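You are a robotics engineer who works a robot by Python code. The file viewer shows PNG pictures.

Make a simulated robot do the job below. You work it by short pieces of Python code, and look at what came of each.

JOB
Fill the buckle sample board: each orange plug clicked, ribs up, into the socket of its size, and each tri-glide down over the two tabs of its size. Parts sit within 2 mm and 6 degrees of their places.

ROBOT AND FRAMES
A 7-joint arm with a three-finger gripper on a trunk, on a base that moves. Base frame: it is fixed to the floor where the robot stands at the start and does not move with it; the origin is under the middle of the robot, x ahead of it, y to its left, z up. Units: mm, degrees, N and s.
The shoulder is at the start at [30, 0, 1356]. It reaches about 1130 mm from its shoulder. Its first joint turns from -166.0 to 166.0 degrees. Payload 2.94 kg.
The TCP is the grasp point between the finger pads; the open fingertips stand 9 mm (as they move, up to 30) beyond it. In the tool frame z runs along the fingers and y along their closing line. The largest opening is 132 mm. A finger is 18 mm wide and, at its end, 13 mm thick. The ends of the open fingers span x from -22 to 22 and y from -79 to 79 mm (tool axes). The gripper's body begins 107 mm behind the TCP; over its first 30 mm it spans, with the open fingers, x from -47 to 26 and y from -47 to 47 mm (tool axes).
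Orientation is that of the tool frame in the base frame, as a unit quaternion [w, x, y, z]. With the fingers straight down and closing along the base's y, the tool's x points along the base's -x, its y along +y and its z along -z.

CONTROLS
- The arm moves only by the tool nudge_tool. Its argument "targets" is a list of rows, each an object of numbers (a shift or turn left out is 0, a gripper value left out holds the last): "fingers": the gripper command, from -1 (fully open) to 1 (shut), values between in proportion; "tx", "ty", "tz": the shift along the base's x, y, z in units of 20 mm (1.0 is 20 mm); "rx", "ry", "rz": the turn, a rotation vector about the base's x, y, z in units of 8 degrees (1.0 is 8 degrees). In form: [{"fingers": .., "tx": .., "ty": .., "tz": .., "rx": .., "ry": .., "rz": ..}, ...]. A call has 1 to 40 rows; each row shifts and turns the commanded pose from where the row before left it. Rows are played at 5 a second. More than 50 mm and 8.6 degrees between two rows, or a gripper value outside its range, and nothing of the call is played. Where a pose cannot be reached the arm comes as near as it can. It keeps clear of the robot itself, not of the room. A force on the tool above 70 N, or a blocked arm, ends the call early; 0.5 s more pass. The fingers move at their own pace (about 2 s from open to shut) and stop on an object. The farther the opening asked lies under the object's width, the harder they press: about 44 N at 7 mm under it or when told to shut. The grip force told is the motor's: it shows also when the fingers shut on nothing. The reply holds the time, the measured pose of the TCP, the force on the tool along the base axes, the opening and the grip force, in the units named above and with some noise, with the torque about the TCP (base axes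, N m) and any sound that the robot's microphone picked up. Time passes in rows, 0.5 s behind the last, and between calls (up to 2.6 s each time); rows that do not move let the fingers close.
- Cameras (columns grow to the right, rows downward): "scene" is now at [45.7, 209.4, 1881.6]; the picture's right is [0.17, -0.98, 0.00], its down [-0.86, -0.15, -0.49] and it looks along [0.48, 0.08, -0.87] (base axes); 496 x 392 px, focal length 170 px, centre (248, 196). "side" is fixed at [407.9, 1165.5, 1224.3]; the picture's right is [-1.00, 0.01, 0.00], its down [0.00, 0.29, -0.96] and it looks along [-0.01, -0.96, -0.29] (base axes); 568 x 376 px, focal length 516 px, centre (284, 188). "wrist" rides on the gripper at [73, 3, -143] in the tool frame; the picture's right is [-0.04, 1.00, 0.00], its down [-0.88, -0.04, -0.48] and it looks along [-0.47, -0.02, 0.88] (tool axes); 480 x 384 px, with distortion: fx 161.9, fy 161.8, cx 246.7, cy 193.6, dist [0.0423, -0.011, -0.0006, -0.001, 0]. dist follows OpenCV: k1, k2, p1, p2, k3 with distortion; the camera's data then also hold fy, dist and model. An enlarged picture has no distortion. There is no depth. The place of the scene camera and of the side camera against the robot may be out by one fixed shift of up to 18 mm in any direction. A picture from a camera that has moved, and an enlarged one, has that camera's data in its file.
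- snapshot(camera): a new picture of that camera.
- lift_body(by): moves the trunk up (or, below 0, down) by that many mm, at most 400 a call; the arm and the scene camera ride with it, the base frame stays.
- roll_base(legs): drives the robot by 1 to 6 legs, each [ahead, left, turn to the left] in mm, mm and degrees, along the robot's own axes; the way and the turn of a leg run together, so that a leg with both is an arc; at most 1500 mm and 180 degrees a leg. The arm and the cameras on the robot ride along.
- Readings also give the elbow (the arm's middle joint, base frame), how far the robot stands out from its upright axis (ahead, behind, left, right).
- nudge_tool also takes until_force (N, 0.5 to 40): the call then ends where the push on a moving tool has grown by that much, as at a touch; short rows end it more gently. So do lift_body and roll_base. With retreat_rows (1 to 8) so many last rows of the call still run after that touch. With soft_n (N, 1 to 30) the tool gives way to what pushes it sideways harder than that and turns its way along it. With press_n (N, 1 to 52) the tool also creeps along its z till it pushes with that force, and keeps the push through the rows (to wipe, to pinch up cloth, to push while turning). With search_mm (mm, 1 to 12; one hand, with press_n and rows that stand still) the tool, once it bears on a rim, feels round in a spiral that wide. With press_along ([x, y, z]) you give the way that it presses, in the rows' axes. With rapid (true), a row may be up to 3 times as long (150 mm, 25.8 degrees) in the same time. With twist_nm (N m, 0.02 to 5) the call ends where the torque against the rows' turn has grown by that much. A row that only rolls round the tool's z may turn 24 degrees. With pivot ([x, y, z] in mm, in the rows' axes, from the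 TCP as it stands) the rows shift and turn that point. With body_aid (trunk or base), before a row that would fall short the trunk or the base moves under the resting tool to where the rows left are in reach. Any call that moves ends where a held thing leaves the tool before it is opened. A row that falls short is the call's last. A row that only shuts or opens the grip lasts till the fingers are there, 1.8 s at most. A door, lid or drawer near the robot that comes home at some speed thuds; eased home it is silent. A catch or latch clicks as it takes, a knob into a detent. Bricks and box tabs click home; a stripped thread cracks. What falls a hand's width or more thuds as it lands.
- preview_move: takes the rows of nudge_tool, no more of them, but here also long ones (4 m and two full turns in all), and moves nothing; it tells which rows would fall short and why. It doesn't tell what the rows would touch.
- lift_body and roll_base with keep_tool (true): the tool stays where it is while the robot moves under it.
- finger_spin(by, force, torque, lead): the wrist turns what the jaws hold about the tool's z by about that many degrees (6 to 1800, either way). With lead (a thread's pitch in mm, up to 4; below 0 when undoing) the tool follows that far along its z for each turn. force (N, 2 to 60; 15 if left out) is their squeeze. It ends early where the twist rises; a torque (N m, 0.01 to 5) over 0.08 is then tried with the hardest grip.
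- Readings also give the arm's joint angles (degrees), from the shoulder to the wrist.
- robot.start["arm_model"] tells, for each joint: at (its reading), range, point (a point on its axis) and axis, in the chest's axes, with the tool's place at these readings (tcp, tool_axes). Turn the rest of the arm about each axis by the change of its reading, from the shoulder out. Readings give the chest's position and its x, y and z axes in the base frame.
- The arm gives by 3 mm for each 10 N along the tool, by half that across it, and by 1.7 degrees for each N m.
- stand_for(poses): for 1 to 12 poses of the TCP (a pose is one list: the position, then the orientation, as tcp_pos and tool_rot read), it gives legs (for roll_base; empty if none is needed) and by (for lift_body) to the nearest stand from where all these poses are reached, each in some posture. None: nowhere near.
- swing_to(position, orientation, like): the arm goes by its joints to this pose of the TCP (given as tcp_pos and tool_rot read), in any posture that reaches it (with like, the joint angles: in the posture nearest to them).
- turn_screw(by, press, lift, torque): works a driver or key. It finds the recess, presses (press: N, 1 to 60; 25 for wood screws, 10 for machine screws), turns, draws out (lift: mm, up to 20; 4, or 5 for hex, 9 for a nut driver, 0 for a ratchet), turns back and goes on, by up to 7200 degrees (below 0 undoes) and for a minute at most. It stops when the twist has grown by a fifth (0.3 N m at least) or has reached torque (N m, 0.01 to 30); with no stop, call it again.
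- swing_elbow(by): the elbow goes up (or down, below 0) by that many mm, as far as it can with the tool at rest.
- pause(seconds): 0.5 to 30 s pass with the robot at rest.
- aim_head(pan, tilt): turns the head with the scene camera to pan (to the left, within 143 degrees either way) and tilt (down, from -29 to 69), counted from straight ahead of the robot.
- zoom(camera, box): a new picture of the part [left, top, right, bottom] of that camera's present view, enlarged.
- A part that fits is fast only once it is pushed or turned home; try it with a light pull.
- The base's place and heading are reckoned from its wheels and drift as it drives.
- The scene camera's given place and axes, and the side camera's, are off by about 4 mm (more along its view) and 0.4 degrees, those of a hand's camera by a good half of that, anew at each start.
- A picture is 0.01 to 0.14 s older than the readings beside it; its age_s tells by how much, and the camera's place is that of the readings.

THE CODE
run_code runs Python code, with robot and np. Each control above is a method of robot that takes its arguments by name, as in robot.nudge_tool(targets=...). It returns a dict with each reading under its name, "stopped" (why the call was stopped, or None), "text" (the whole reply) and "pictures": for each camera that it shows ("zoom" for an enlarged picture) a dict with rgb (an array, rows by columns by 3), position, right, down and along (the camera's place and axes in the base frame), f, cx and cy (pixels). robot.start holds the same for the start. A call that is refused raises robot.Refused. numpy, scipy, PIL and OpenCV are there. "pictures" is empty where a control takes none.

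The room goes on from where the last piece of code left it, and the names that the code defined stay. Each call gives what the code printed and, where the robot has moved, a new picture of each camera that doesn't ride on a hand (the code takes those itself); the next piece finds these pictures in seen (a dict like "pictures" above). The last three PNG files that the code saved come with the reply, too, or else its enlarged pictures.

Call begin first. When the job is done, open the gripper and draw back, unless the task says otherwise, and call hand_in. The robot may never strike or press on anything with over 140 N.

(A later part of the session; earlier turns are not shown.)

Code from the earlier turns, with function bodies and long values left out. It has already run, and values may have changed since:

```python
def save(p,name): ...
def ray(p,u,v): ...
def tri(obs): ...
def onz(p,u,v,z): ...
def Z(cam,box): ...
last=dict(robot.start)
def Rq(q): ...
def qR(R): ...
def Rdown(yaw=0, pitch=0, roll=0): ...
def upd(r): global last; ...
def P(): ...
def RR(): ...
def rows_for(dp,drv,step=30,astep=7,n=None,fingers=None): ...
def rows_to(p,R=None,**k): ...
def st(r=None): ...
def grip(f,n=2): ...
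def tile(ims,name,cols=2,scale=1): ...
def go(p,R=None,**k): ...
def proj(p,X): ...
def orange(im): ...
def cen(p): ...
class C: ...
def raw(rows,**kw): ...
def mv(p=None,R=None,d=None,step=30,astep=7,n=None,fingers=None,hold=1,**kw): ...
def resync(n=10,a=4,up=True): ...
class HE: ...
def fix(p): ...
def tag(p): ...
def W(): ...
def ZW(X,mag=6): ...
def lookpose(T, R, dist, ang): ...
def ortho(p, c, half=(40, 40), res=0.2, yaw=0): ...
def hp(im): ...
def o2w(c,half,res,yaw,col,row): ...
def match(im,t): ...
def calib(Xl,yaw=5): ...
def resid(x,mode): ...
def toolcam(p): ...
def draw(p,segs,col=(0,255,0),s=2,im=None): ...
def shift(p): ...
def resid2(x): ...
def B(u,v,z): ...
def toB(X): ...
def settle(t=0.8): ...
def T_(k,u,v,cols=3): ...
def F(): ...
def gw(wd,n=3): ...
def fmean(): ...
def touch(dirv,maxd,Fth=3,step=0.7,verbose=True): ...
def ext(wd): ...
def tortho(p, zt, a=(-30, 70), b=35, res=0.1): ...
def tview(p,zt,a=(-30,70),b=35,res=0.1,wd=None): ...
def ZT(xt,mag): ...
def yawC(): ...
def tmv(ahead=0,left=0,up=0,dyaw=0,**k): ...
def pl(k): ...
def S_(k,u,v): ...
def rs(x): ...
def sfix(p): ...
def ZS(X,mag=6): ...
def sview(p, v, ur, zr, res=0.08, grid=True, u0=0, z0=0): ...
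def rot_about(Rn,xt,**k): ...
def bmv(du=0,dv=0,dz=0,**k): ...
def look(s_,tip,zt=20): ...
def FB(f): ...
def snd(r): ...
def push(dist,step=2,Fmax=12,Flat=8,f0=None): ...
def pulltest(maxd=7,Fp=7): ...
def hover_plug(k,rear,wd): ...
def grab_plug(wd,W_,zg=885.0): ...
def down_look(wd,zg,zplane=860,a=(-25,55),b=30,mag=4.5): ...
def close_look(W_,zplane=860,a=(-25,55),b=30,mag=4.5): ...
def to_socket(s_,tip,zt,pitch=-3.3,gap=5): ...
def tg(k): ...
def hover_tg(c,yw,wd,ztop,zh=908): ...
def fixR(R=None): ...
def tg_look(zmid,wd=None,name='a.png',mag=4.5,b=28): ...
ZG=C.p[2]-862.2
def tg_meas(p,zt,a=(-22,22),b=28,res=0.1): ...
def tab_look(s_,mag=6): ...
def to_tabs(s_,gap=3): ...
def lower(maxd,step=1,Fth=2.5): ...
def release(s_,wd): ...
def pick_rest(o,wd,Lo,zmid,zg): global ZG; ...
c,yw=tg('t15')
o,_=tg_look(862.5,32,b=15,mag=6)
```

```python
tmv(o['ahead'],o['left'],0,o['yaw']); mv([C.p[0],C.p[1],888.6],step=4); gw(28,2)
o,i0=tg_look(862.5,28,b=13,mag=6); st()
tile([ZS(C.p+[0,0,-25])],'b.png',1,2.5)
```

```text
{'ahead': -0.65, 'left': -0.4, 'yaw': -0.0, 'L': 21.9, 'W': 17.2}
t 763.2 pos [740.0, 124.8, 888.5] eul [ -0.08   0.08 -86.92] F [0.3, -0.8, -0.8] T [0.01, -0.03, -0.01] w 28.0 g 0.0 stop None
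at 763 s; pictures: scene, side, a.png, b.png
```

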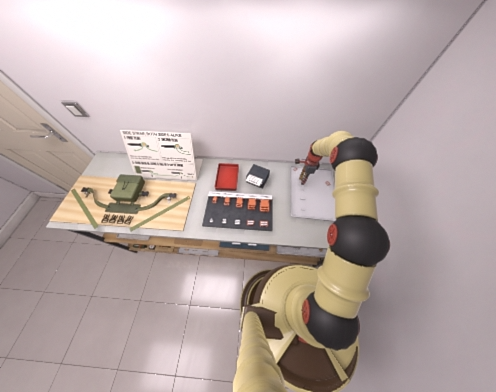

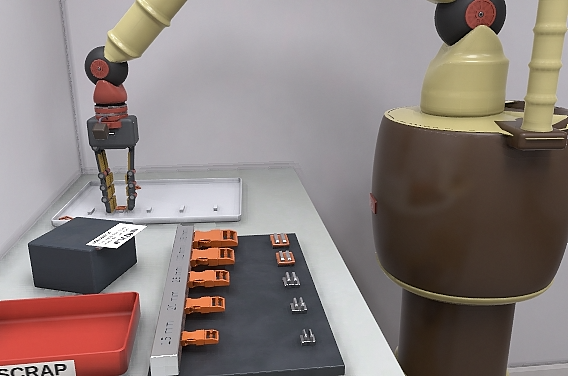

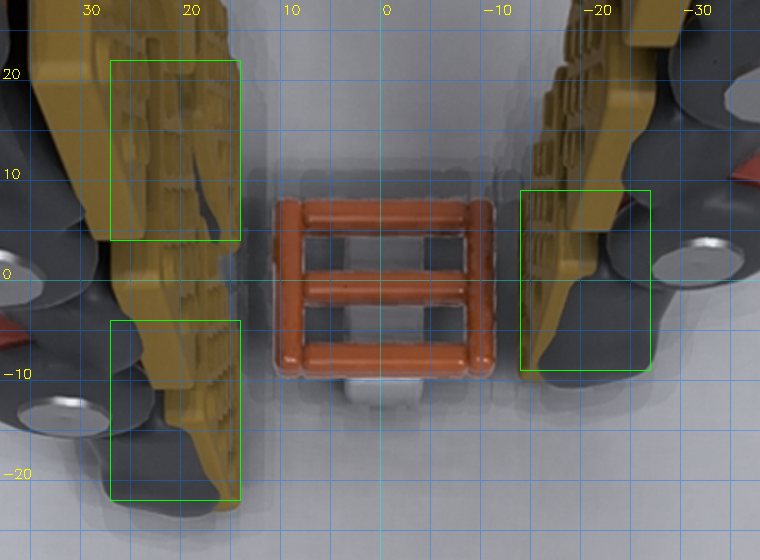

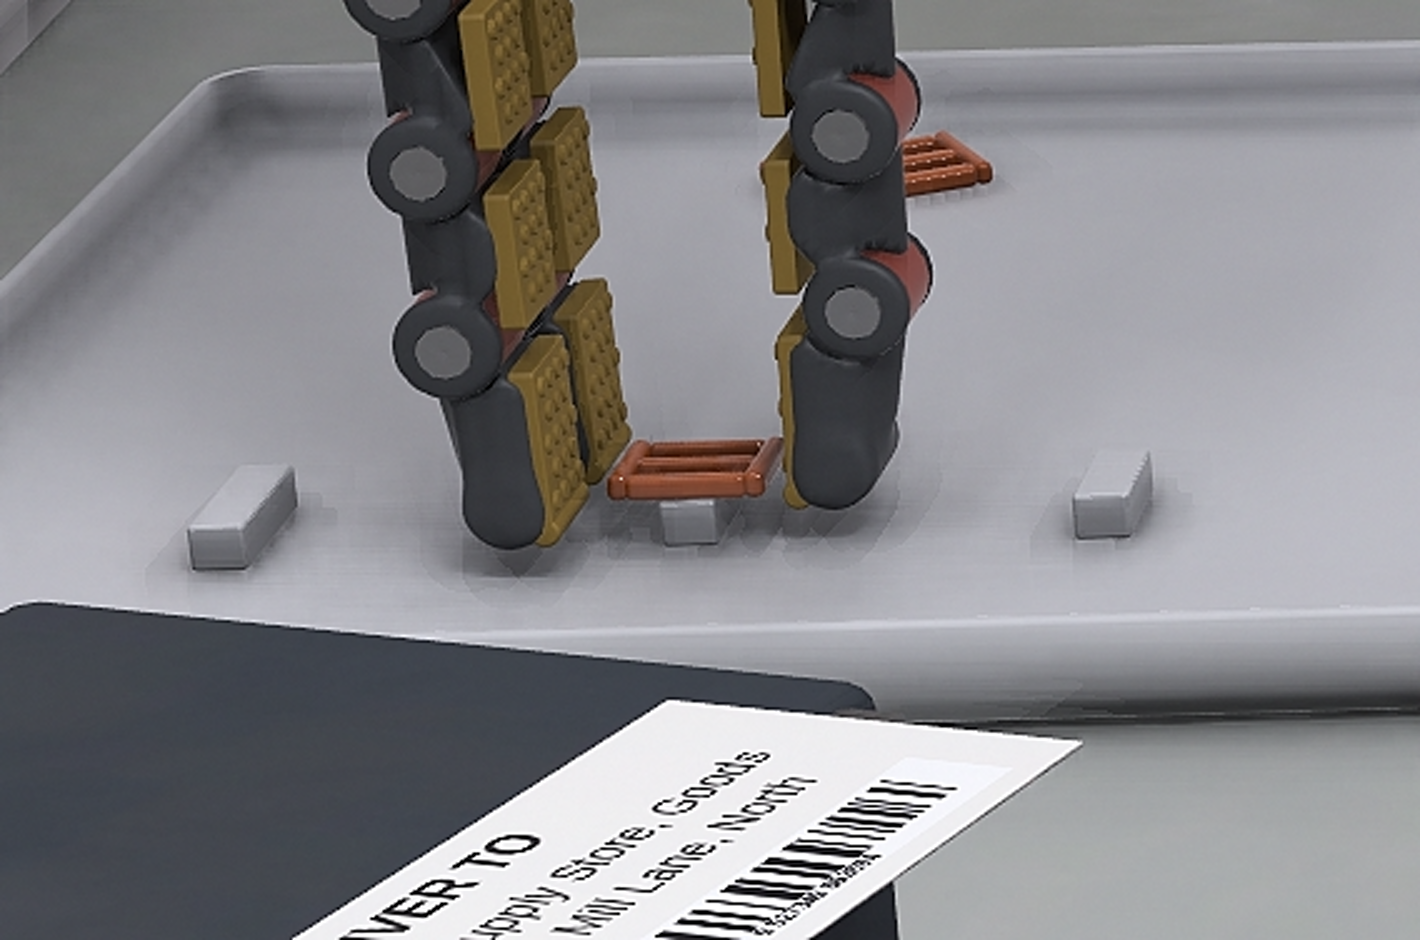

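```python
tmv(-0.6,-0.4,-1.0); settle(0.5); gw(15.5,5); st(); ZG=C.p[2]-862.2
mv(d=(0,0,12),step=4); st(); o,i2=tg_look(C.p[2]-ZG,b=11.5,mag=6)
tile([ZS(C.p+[0,0,-25])],'b.png',1,2)
```

```text
t 766.2 pos [739.6, 125.2, 888.8] eul [  0.08   0.08 -86.92] F [0.1, -1.0, 2.5] T [-0.02, 0.03, 0.02] w 22.0 g 37.0 stop None
t 767.5 pos [738.8, 125.1, 900.9] eul [  0.08   0.08 -86.92] F [-0.1, 0.0, 0.6] T [-0.01, 0.01, -0.03] w 22.0 g 36.6 stop None
{'ahead': -0.05, 'left': -0.38, 'yaw': -0.62, 'L': 22.32, 'W': 17.19}
at 768 s; pictures: scene, side, a.png, b.png
```

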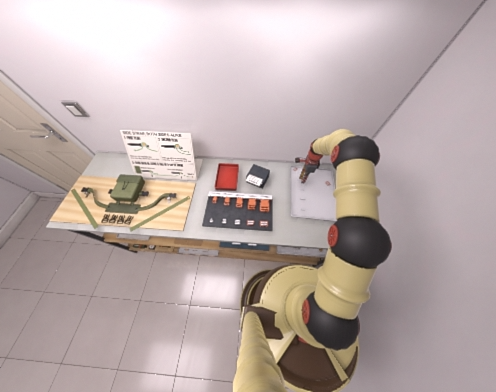

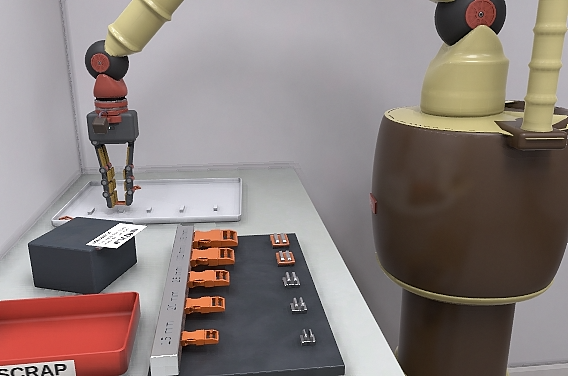

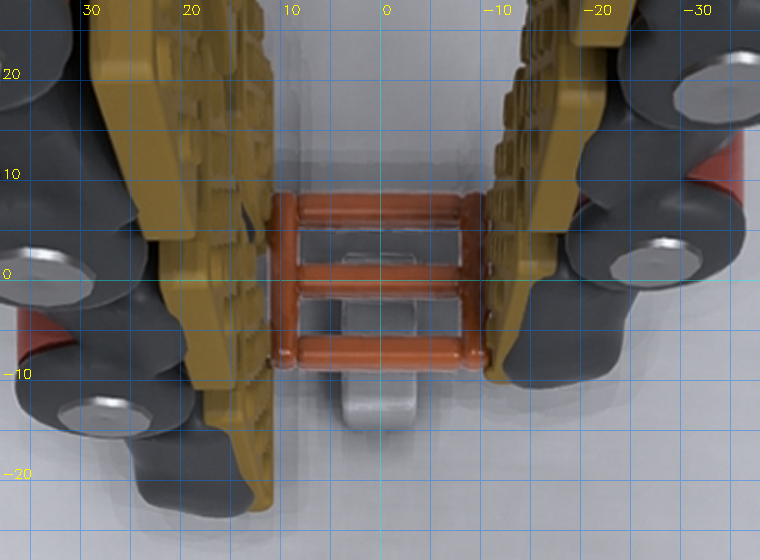

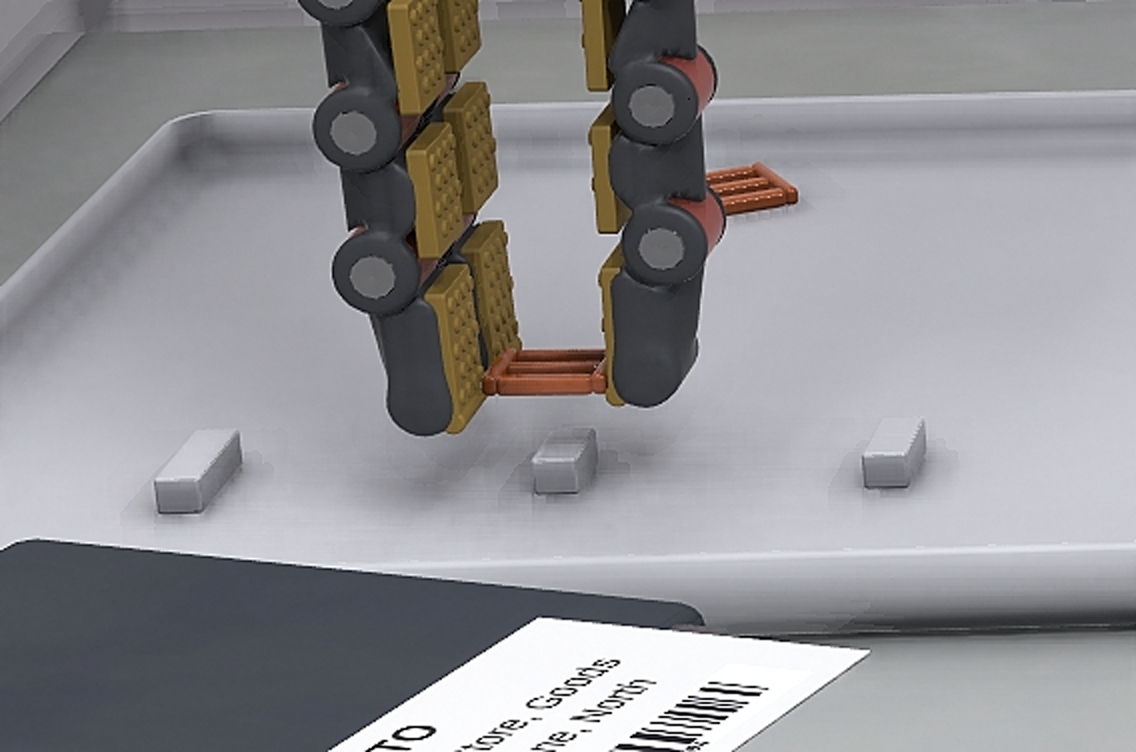

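```python
print(ZG); p,ps=to_tabs(15,gap=2)
```

```text
25.399999999999977
t 778.5 pos [374.8, 633.7, 910.3] eul [0.01 0.23 5.73] F [0.1, -0.9, 0.5] T [0.0, 0.05, 0.01] w 22.0 g 37.0 stop None
at 779 s; pictures: scene, side, a.png, b.png
```

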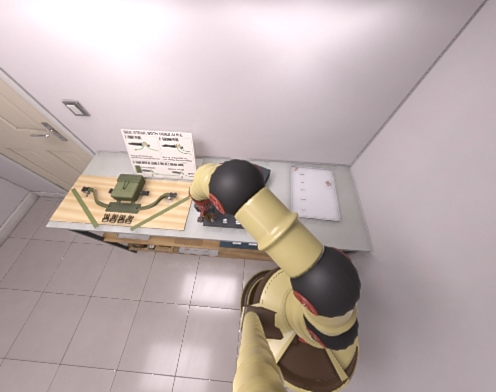

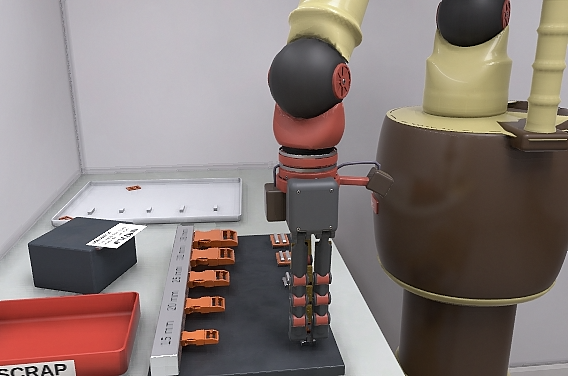

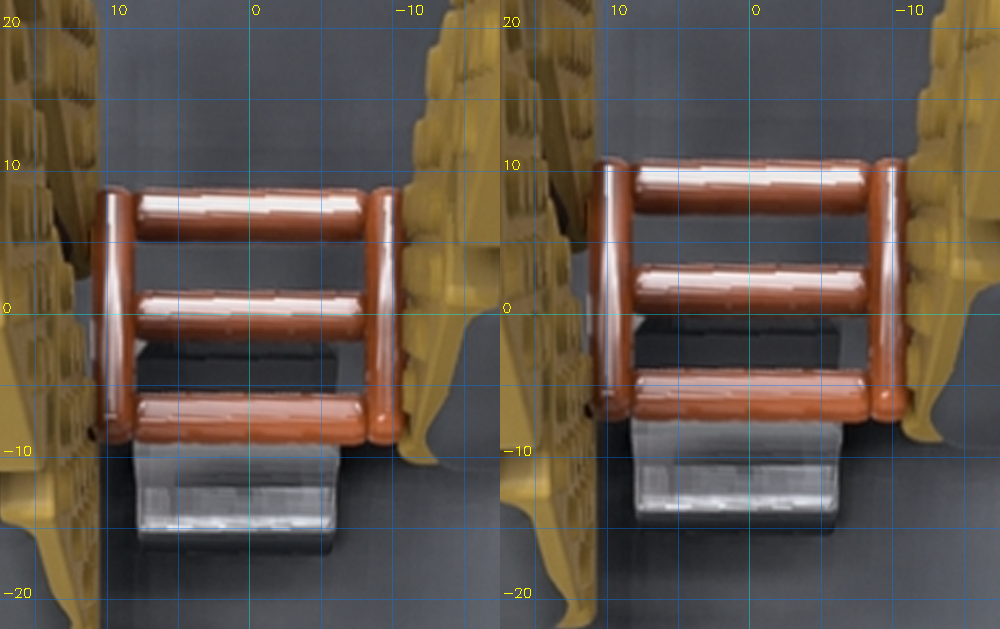

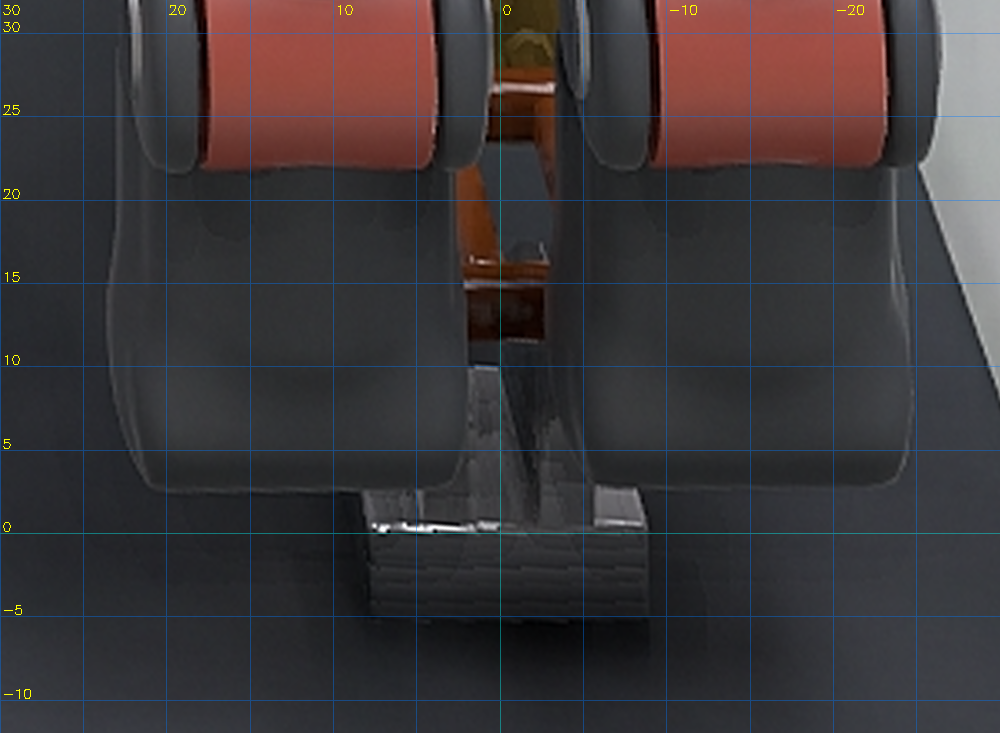

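```python
bmv(du=-1.5,dv=0.8,dz=-1); p,ps=tab_look(15)
```

```text
t 780.1 pos [372.5, 634.3, 911.2] eul [0.01 0.23 5.73] F [0.1, -0.3, 0.1] T [-0.03, 0.02, -0.01] w 22.0 g 36.7 stop None
at 780 s; pictures: scene, side, a.png, b.png
```

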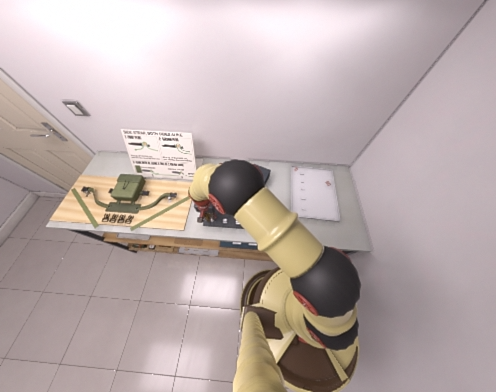

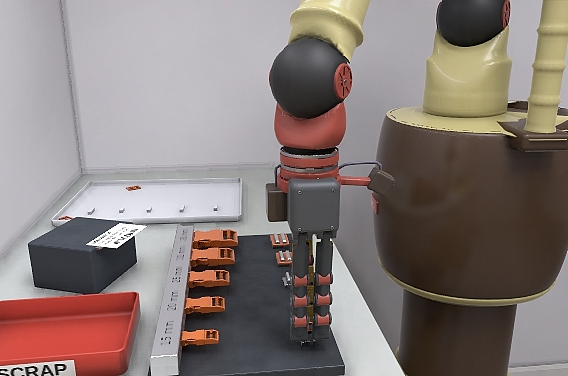

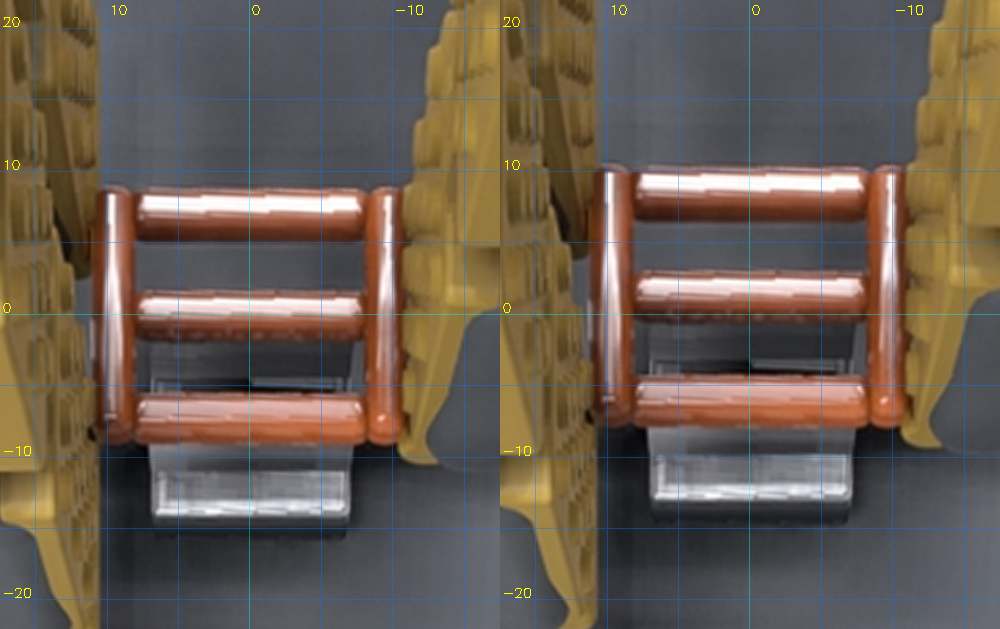

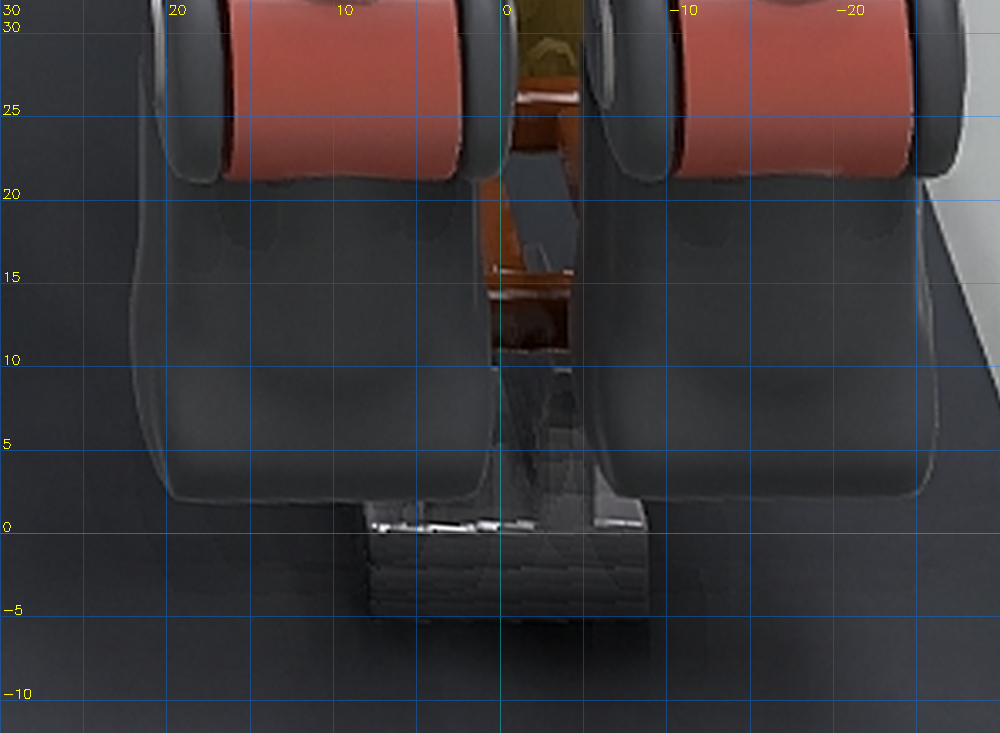

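```python
bmv(du=-0.2,dv=-0.1)
lower(14,Fth=2.2)
p,ps=tab_look(15)
```

```text
1.0 cmd [-165.6   222.95  909.4 ] read [-164.56  221.73  909.2 ] F [-1.  -0.9 -0.1] bottom 882.2 []
2.0 cmd [-165.6   222.95  908.4 ] read [-165.05  221.78  908.3 ] F [-0.2  -0.98 -0.6 ] bottom 881.2 []
3.0 cmd [-165.6   222.95  907.4 ] read [-163.6   221.23  906.5 ] F [ 0.52 -0.86 -0.2 ] bottom 880.2 []
4.0 cmd [-165.6   222.95  906.4 ] read [-163.14  223.79  905.6 ] F [ 0.17 -1.32 -1.2 ] bottom 879.2 []
5.0 cmd [-165.6   222.95  905.4 ] read [-163.78  222.45  904.9 ] F [-0.61 -1.04 -0.3 ] bottom 878.2 []
6.0 cmd [-165.6   222.95  904.4 ] read [-163.48  222.42  903.5 ] F [ 1.56  0.54 -0.5 ] bottom 877.2 []
7.0 cmd [-165.6   222.95  903.4 ] read [-164.87  220.65  903.2 ] F [-0.36 -1.57 -0.1 ] bottom 876.2 []
8.0 cmd [-165.6   222.95  902.4 ] read [-163.13  220.98  902.8 ] F [-0.28 -1.78 -0.3 ] bottom 875.2 []
9.0 cmd [-165.6   222.95  901.4 ] read [-164.85  221.86  900.8 ] F [ 0.45 -0.55  0.1 ] bottom 874.2 []
10.0 cmd [-165.6   222.95  900.4 ] read [-163.15  221.68  901.  ] F [-0.89 -1.82 -0.1 ] bottom 873.2 []
11.0 cmd [-165.6   222.95  899.4 ] read [-163.2   222.19  899.7 ] F [ 0.42 -0.85  0.8 ] bottom 872.2 []
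12.0 cmd [-165.6   222.95  898.4 ] read [-164.38  221.51  897.8 ] F [-0.69 -1.84  1.  ] bottom 871.2 []
13.0 cmd [-165.6   222.95  897.4 ] read [-164.24  221.9   897.7 ] F [-1.55 -2.35  4.3 ] bottom 870.2 []
t 793.9 pos [372.3, 633.9, 897.7] eul [-0.22  0.13  5.73] F [-0.3, -1.9, 5.2] T [-0.07, -0.01, 0.0] w 22.0 g 36.6 stop None
at 794 s; pictures: scene, side, a.png, b.png
```

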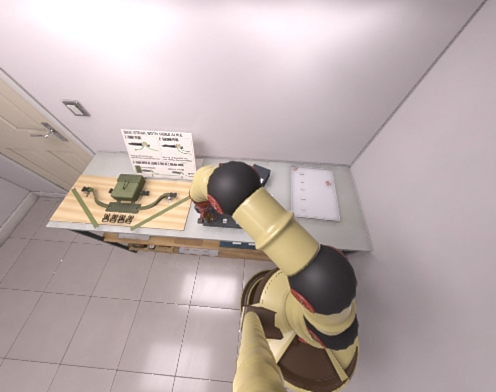

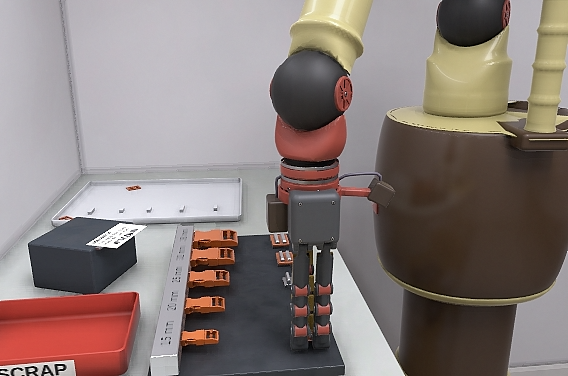

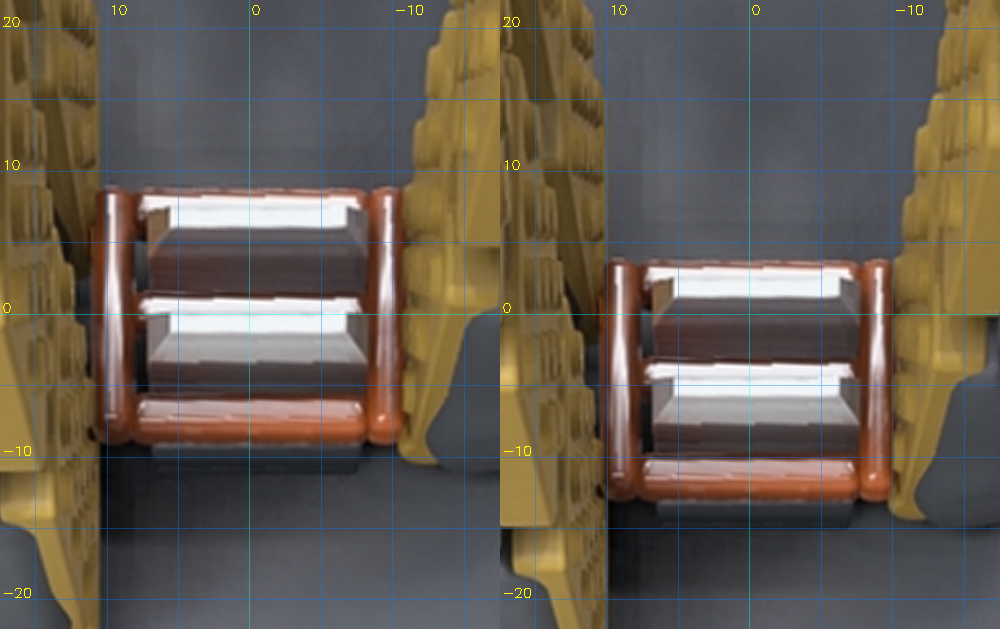

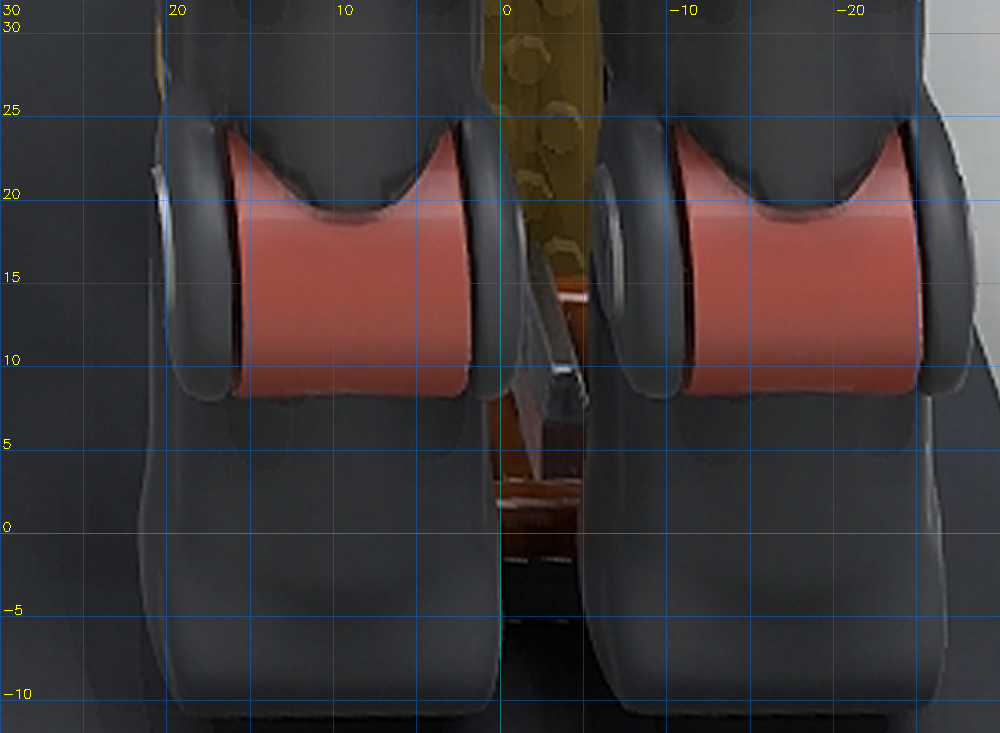

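```python
release(15,30)
resync(10)
c,yw=tg('t25'); p=hover_tg(c,yw-90,40,856,zh=904)
fixR(); o,_=tg_look(856,40,b=20,mag=4); st()
```

```text
before release [ 2.55 -0.66  2.5 ]
[0.41 0.06 0.1 ]
resync [ 1.7  -0.3   0.19] [0.54 0.95 0.66] [-0.13  0.11 -0.12] [0.03 0.   0.  ]
t 817.6 pos [756.4, -41.1, 904.3] eul [ -0.15  -0.21 -57.39] F [-0.4, 0.3, -0.1] T [0.0, 0.02, 0.0] w 40.0 g 0.0 stop None
{'ahead': 0.06, 'left': 1.25, 'yaw': -0.2, 'L': 31.63, 'W': 23.08}
t 819.1 pos [756.4, -41.2, 904.3] eul [ -0.15  -0.21 -57.39] F [0.3, -0.3, -1.0] T [-0.01, -0.03, 0.03] w 40.0 g 0.1 stop None
at 819 s; pictures: scene, side, c.png, a.png
```

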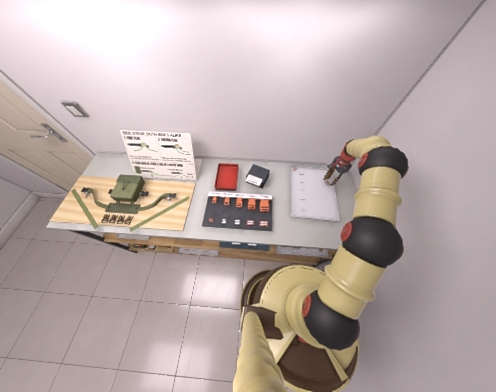

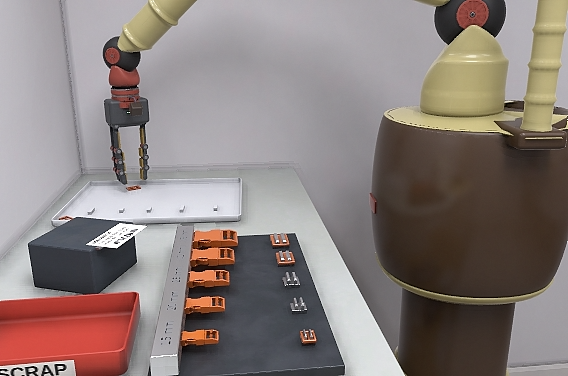

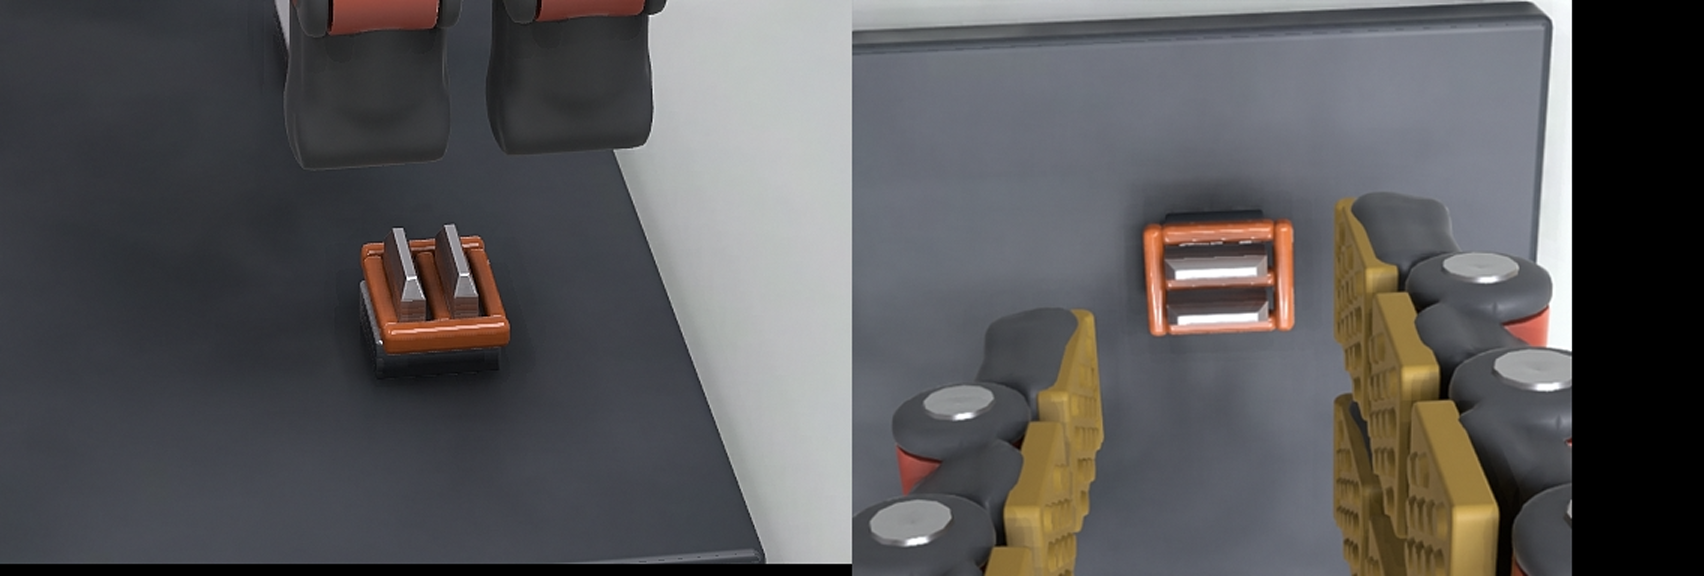

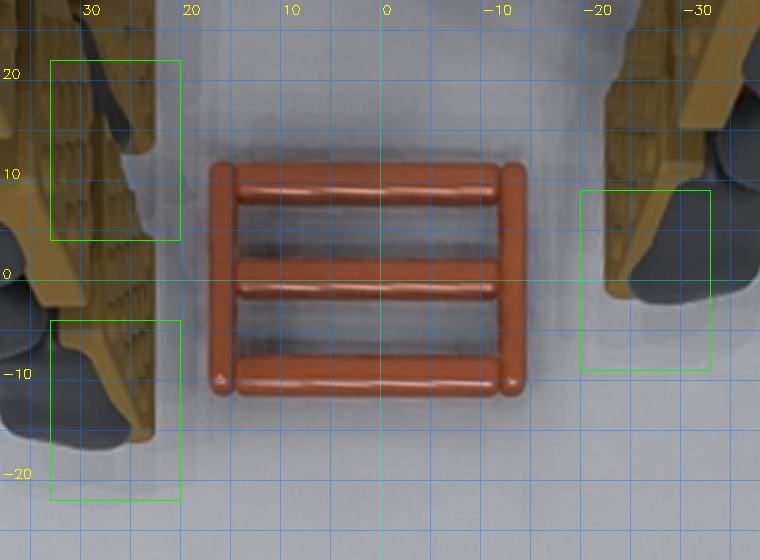

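```python
tmv(o['ahead'],o['left'],0,o['yaw']); gw(37.5,2); mv([C.p[0],C.p[1],888],step=4)
o,_=tg_look(856,37.5,b=18,mag=4.5,name=None); tmv(o['ahead'],o['left'])
L=touch((0,0,-1),6,1.8,step=0.6); st()
o,_=tg_look(856,37.5,b=18,mag=4.5); tile([ZS(C.p+[0,0,-25])],'b.png',1,2.5)
```

```text
{'ahead': 0.15, 'left': -0.65, 'yaw': 0.58, 'L': 31.44, 'W': 23.11}
  cmd [757.21 -42.21 884.4 ] read [757.1 -42.9 884.9] F [-0.2 -0.9  1. ]
  cmd [757.21 -42.21 883.8 ] read [758.3 -42.2 884. ] F [1.3 0.  0.6]
  cmd [757.21 -42.21 883.2 ] read [758.6 -42.1 883.8] F [-0.9 -0.2  1.3]
  cmd [757.21 -42.21 882.6 ] read [758.7 -42.  883.7] F [-0.4 -1.5  4.7]
t 832.6 pos [758.7, -42.0, 883.7] eul [  0.16  -0.04 -58.  ] F [-0.7, -1.3, 5.0] T [-0.04, 0.13, 0.0] w 37.1 g 0.7 stop None
{'ahead': -1.19, 'left': -0.01, 'yaw': 0.4, 'L': 31.67, 'W': 23.08}
at 833 s; pictures: scene, side, a.png, b.png
```

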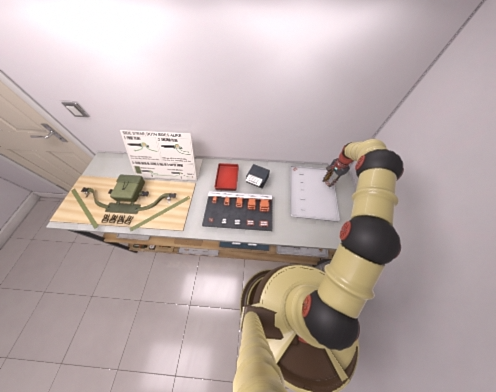

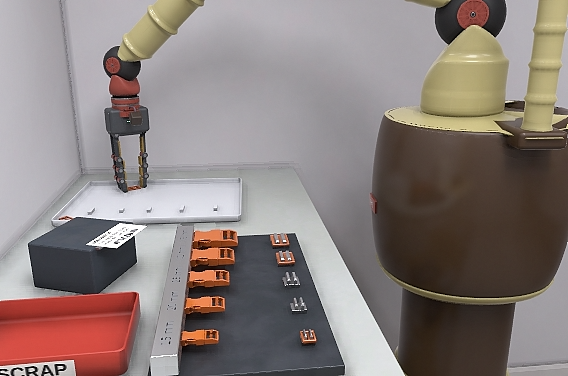

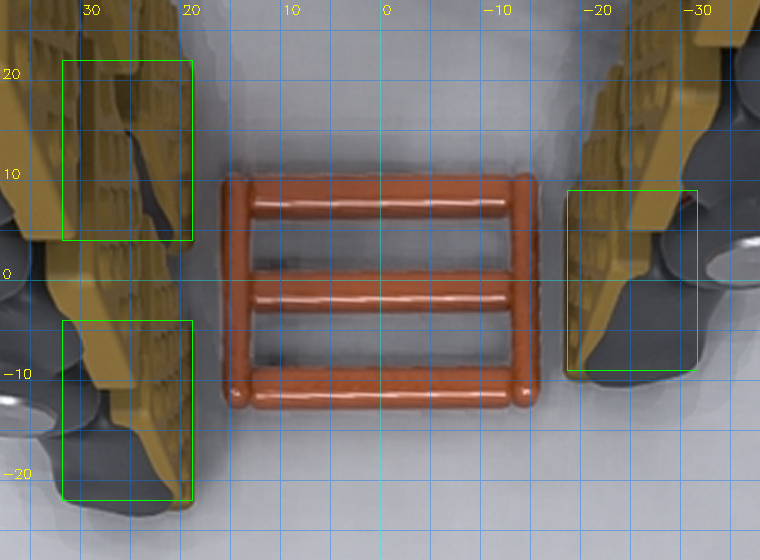

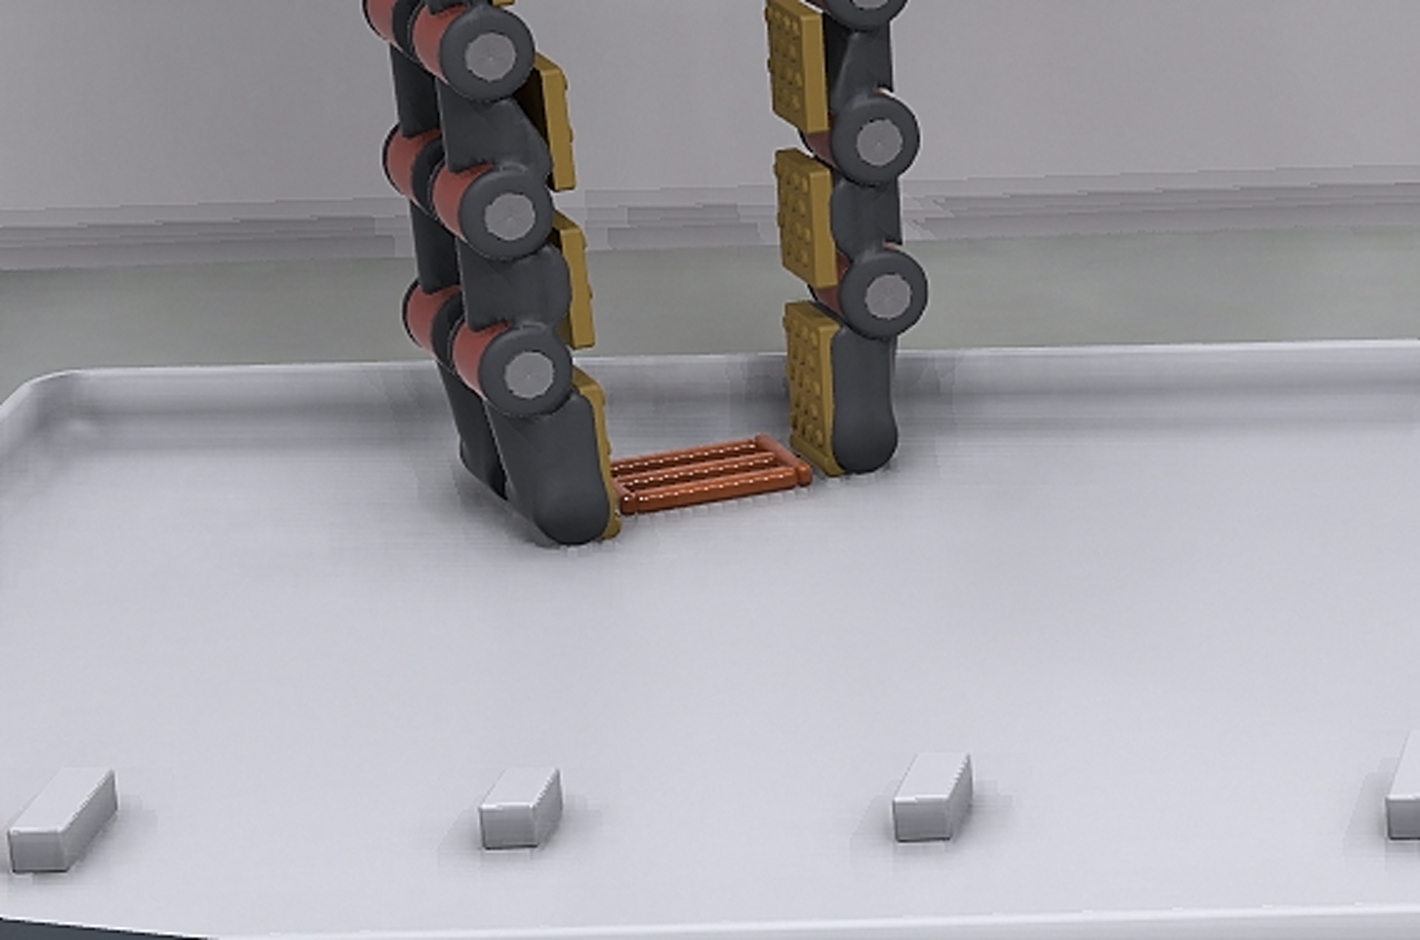

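```python
tmv(-0.4,0,0.7); print(fmean()); gw(26,5); st(); ZG=28.0
mv(d=(0,0,3),step=1.5); st(); mv(d=(0,0,9),step=3); st(); o,i2=tg_look(C.p[2]-ZG,b=16.2,mag=5.5)
tile([ZS(C.p+[0,0,-25])],'b.png',1,2.5)
```

```text
[ 0.  -0.6  2.3]
t 836.5 pos [757.4, -42.0, 883.1] eul [ -0.1   -0.06 -58.  ] F [0.4, -0.7, 3.1] T [0.0, -0.04, -0.02] w 31.7 g 25.9 stop None
t 837.3 pos [758.2, -41.8, 886.1] eul [ -0.11   0.2  -58.  ] F [0.5, 0.1, -0.3] T [0.02, 0.01, -0.03] w 31.7 g 25.9 stop None
t 838.3 pos [757.1, -40.6, 896.5] eul [ -0.11   0.2  -58.  ] F [0.7, 0.6, -0.4] T [0.01, -0.02, -0.01] w 31.7 g 26.5 stop None
{'ahead': -0.2, 'left': 0.0, 'yaw': 0.0, 'L': 32.3, 'W': 23.3}
at 839 s; pictures: scene, side, a.png, b.png
```

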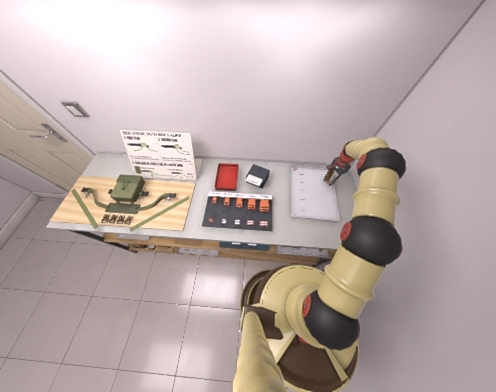

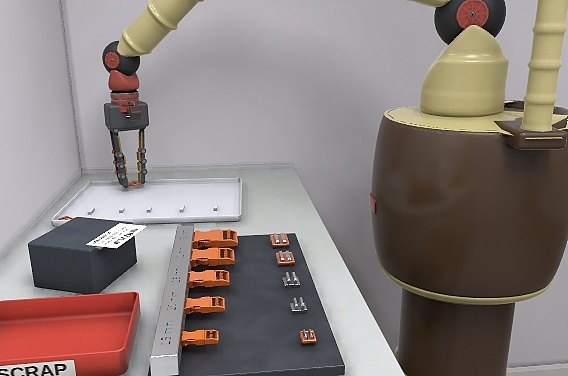

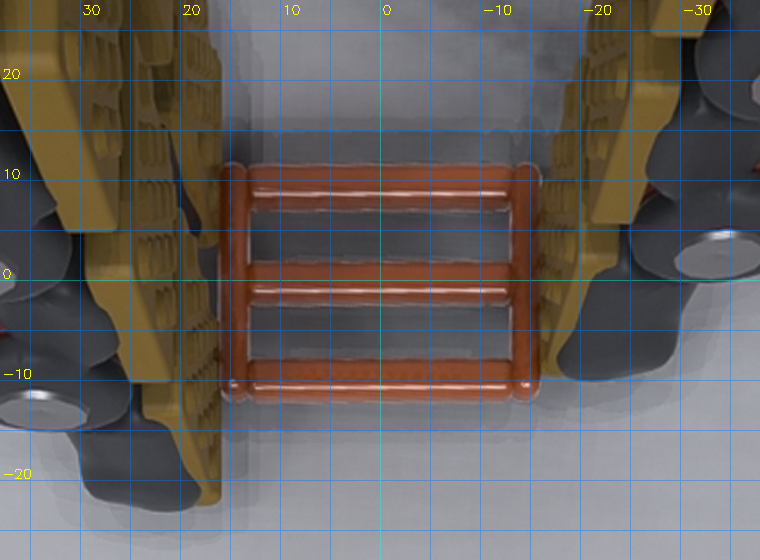

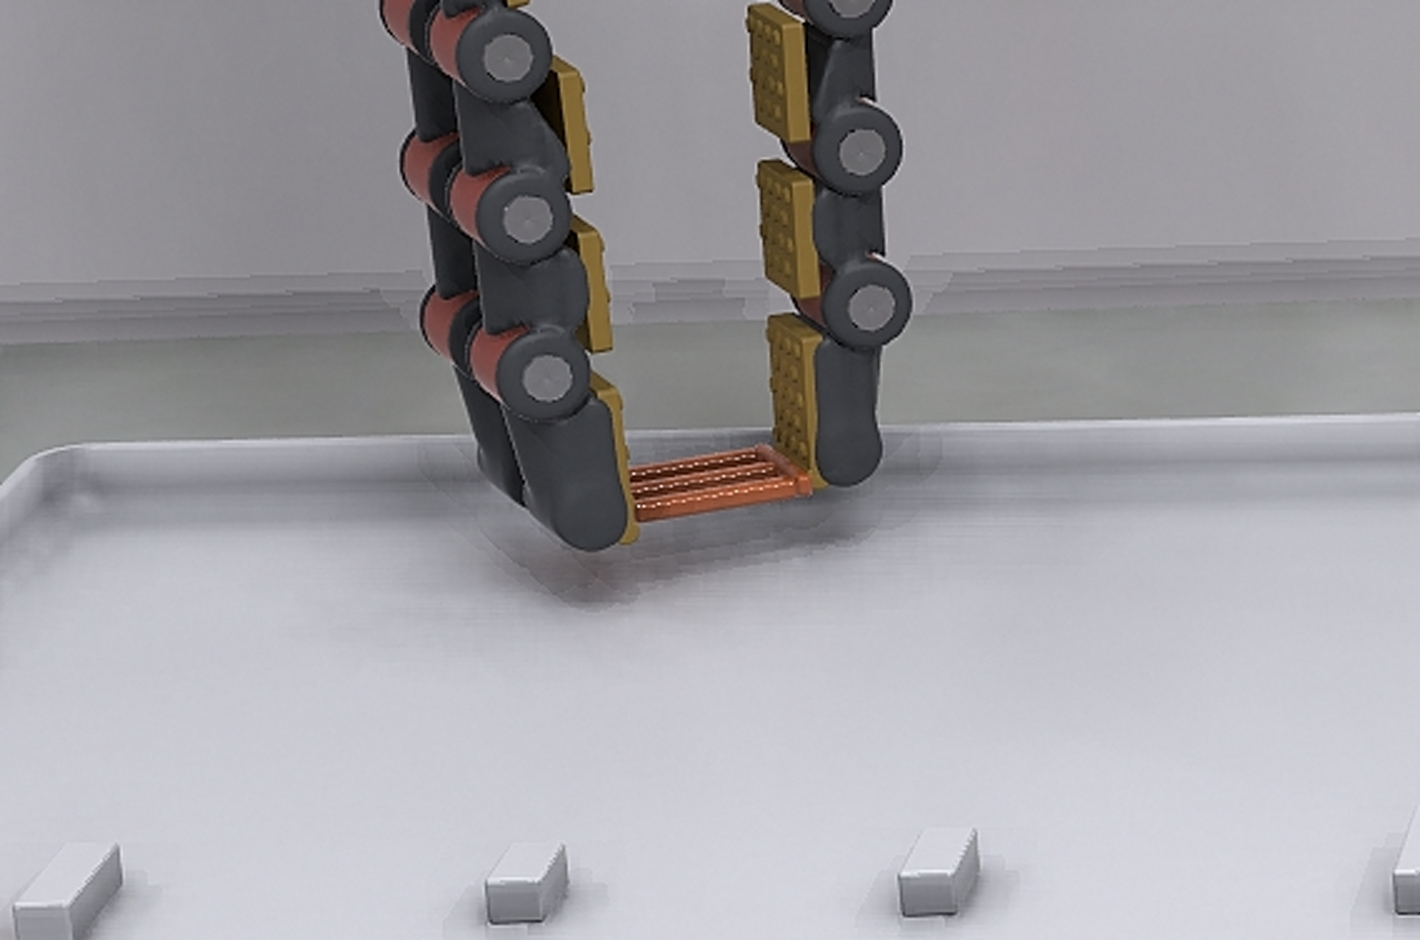

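```python
settle(3); o2,_=tg_look(C.p[2]-ZG,b=16.2,mag=5.5,name=None); st()
if abs(o2['ahead']-o['ahead'])<0.2 and last['width']>31:
    p,ps=to_tabs(25,gap=1.5)
```

```text
{'ahead': -0.2, 'left': 0.0, 'yaw': -0.0, 'L': 32.3, 'W': 23.3}
t 842.9 pos [756.9, -40.7, 896.9] eul [ -0.11   0.2  -58.  ] F [0.1, 0.0, -0.1] T [-0.02, 0.0, -0.01] w 31.7 g 26.0 stop None
t 854.2 pos [386.7, 486.7, 911.5] eul [-0.24 -0.22  5.62] F [-0.8, 0.7, 0.1] T [0.02, -0.02, 0.0] w 31.7 g 26.4 stop None
at 854 s; pictures: scene, side, a.png, b.png
```

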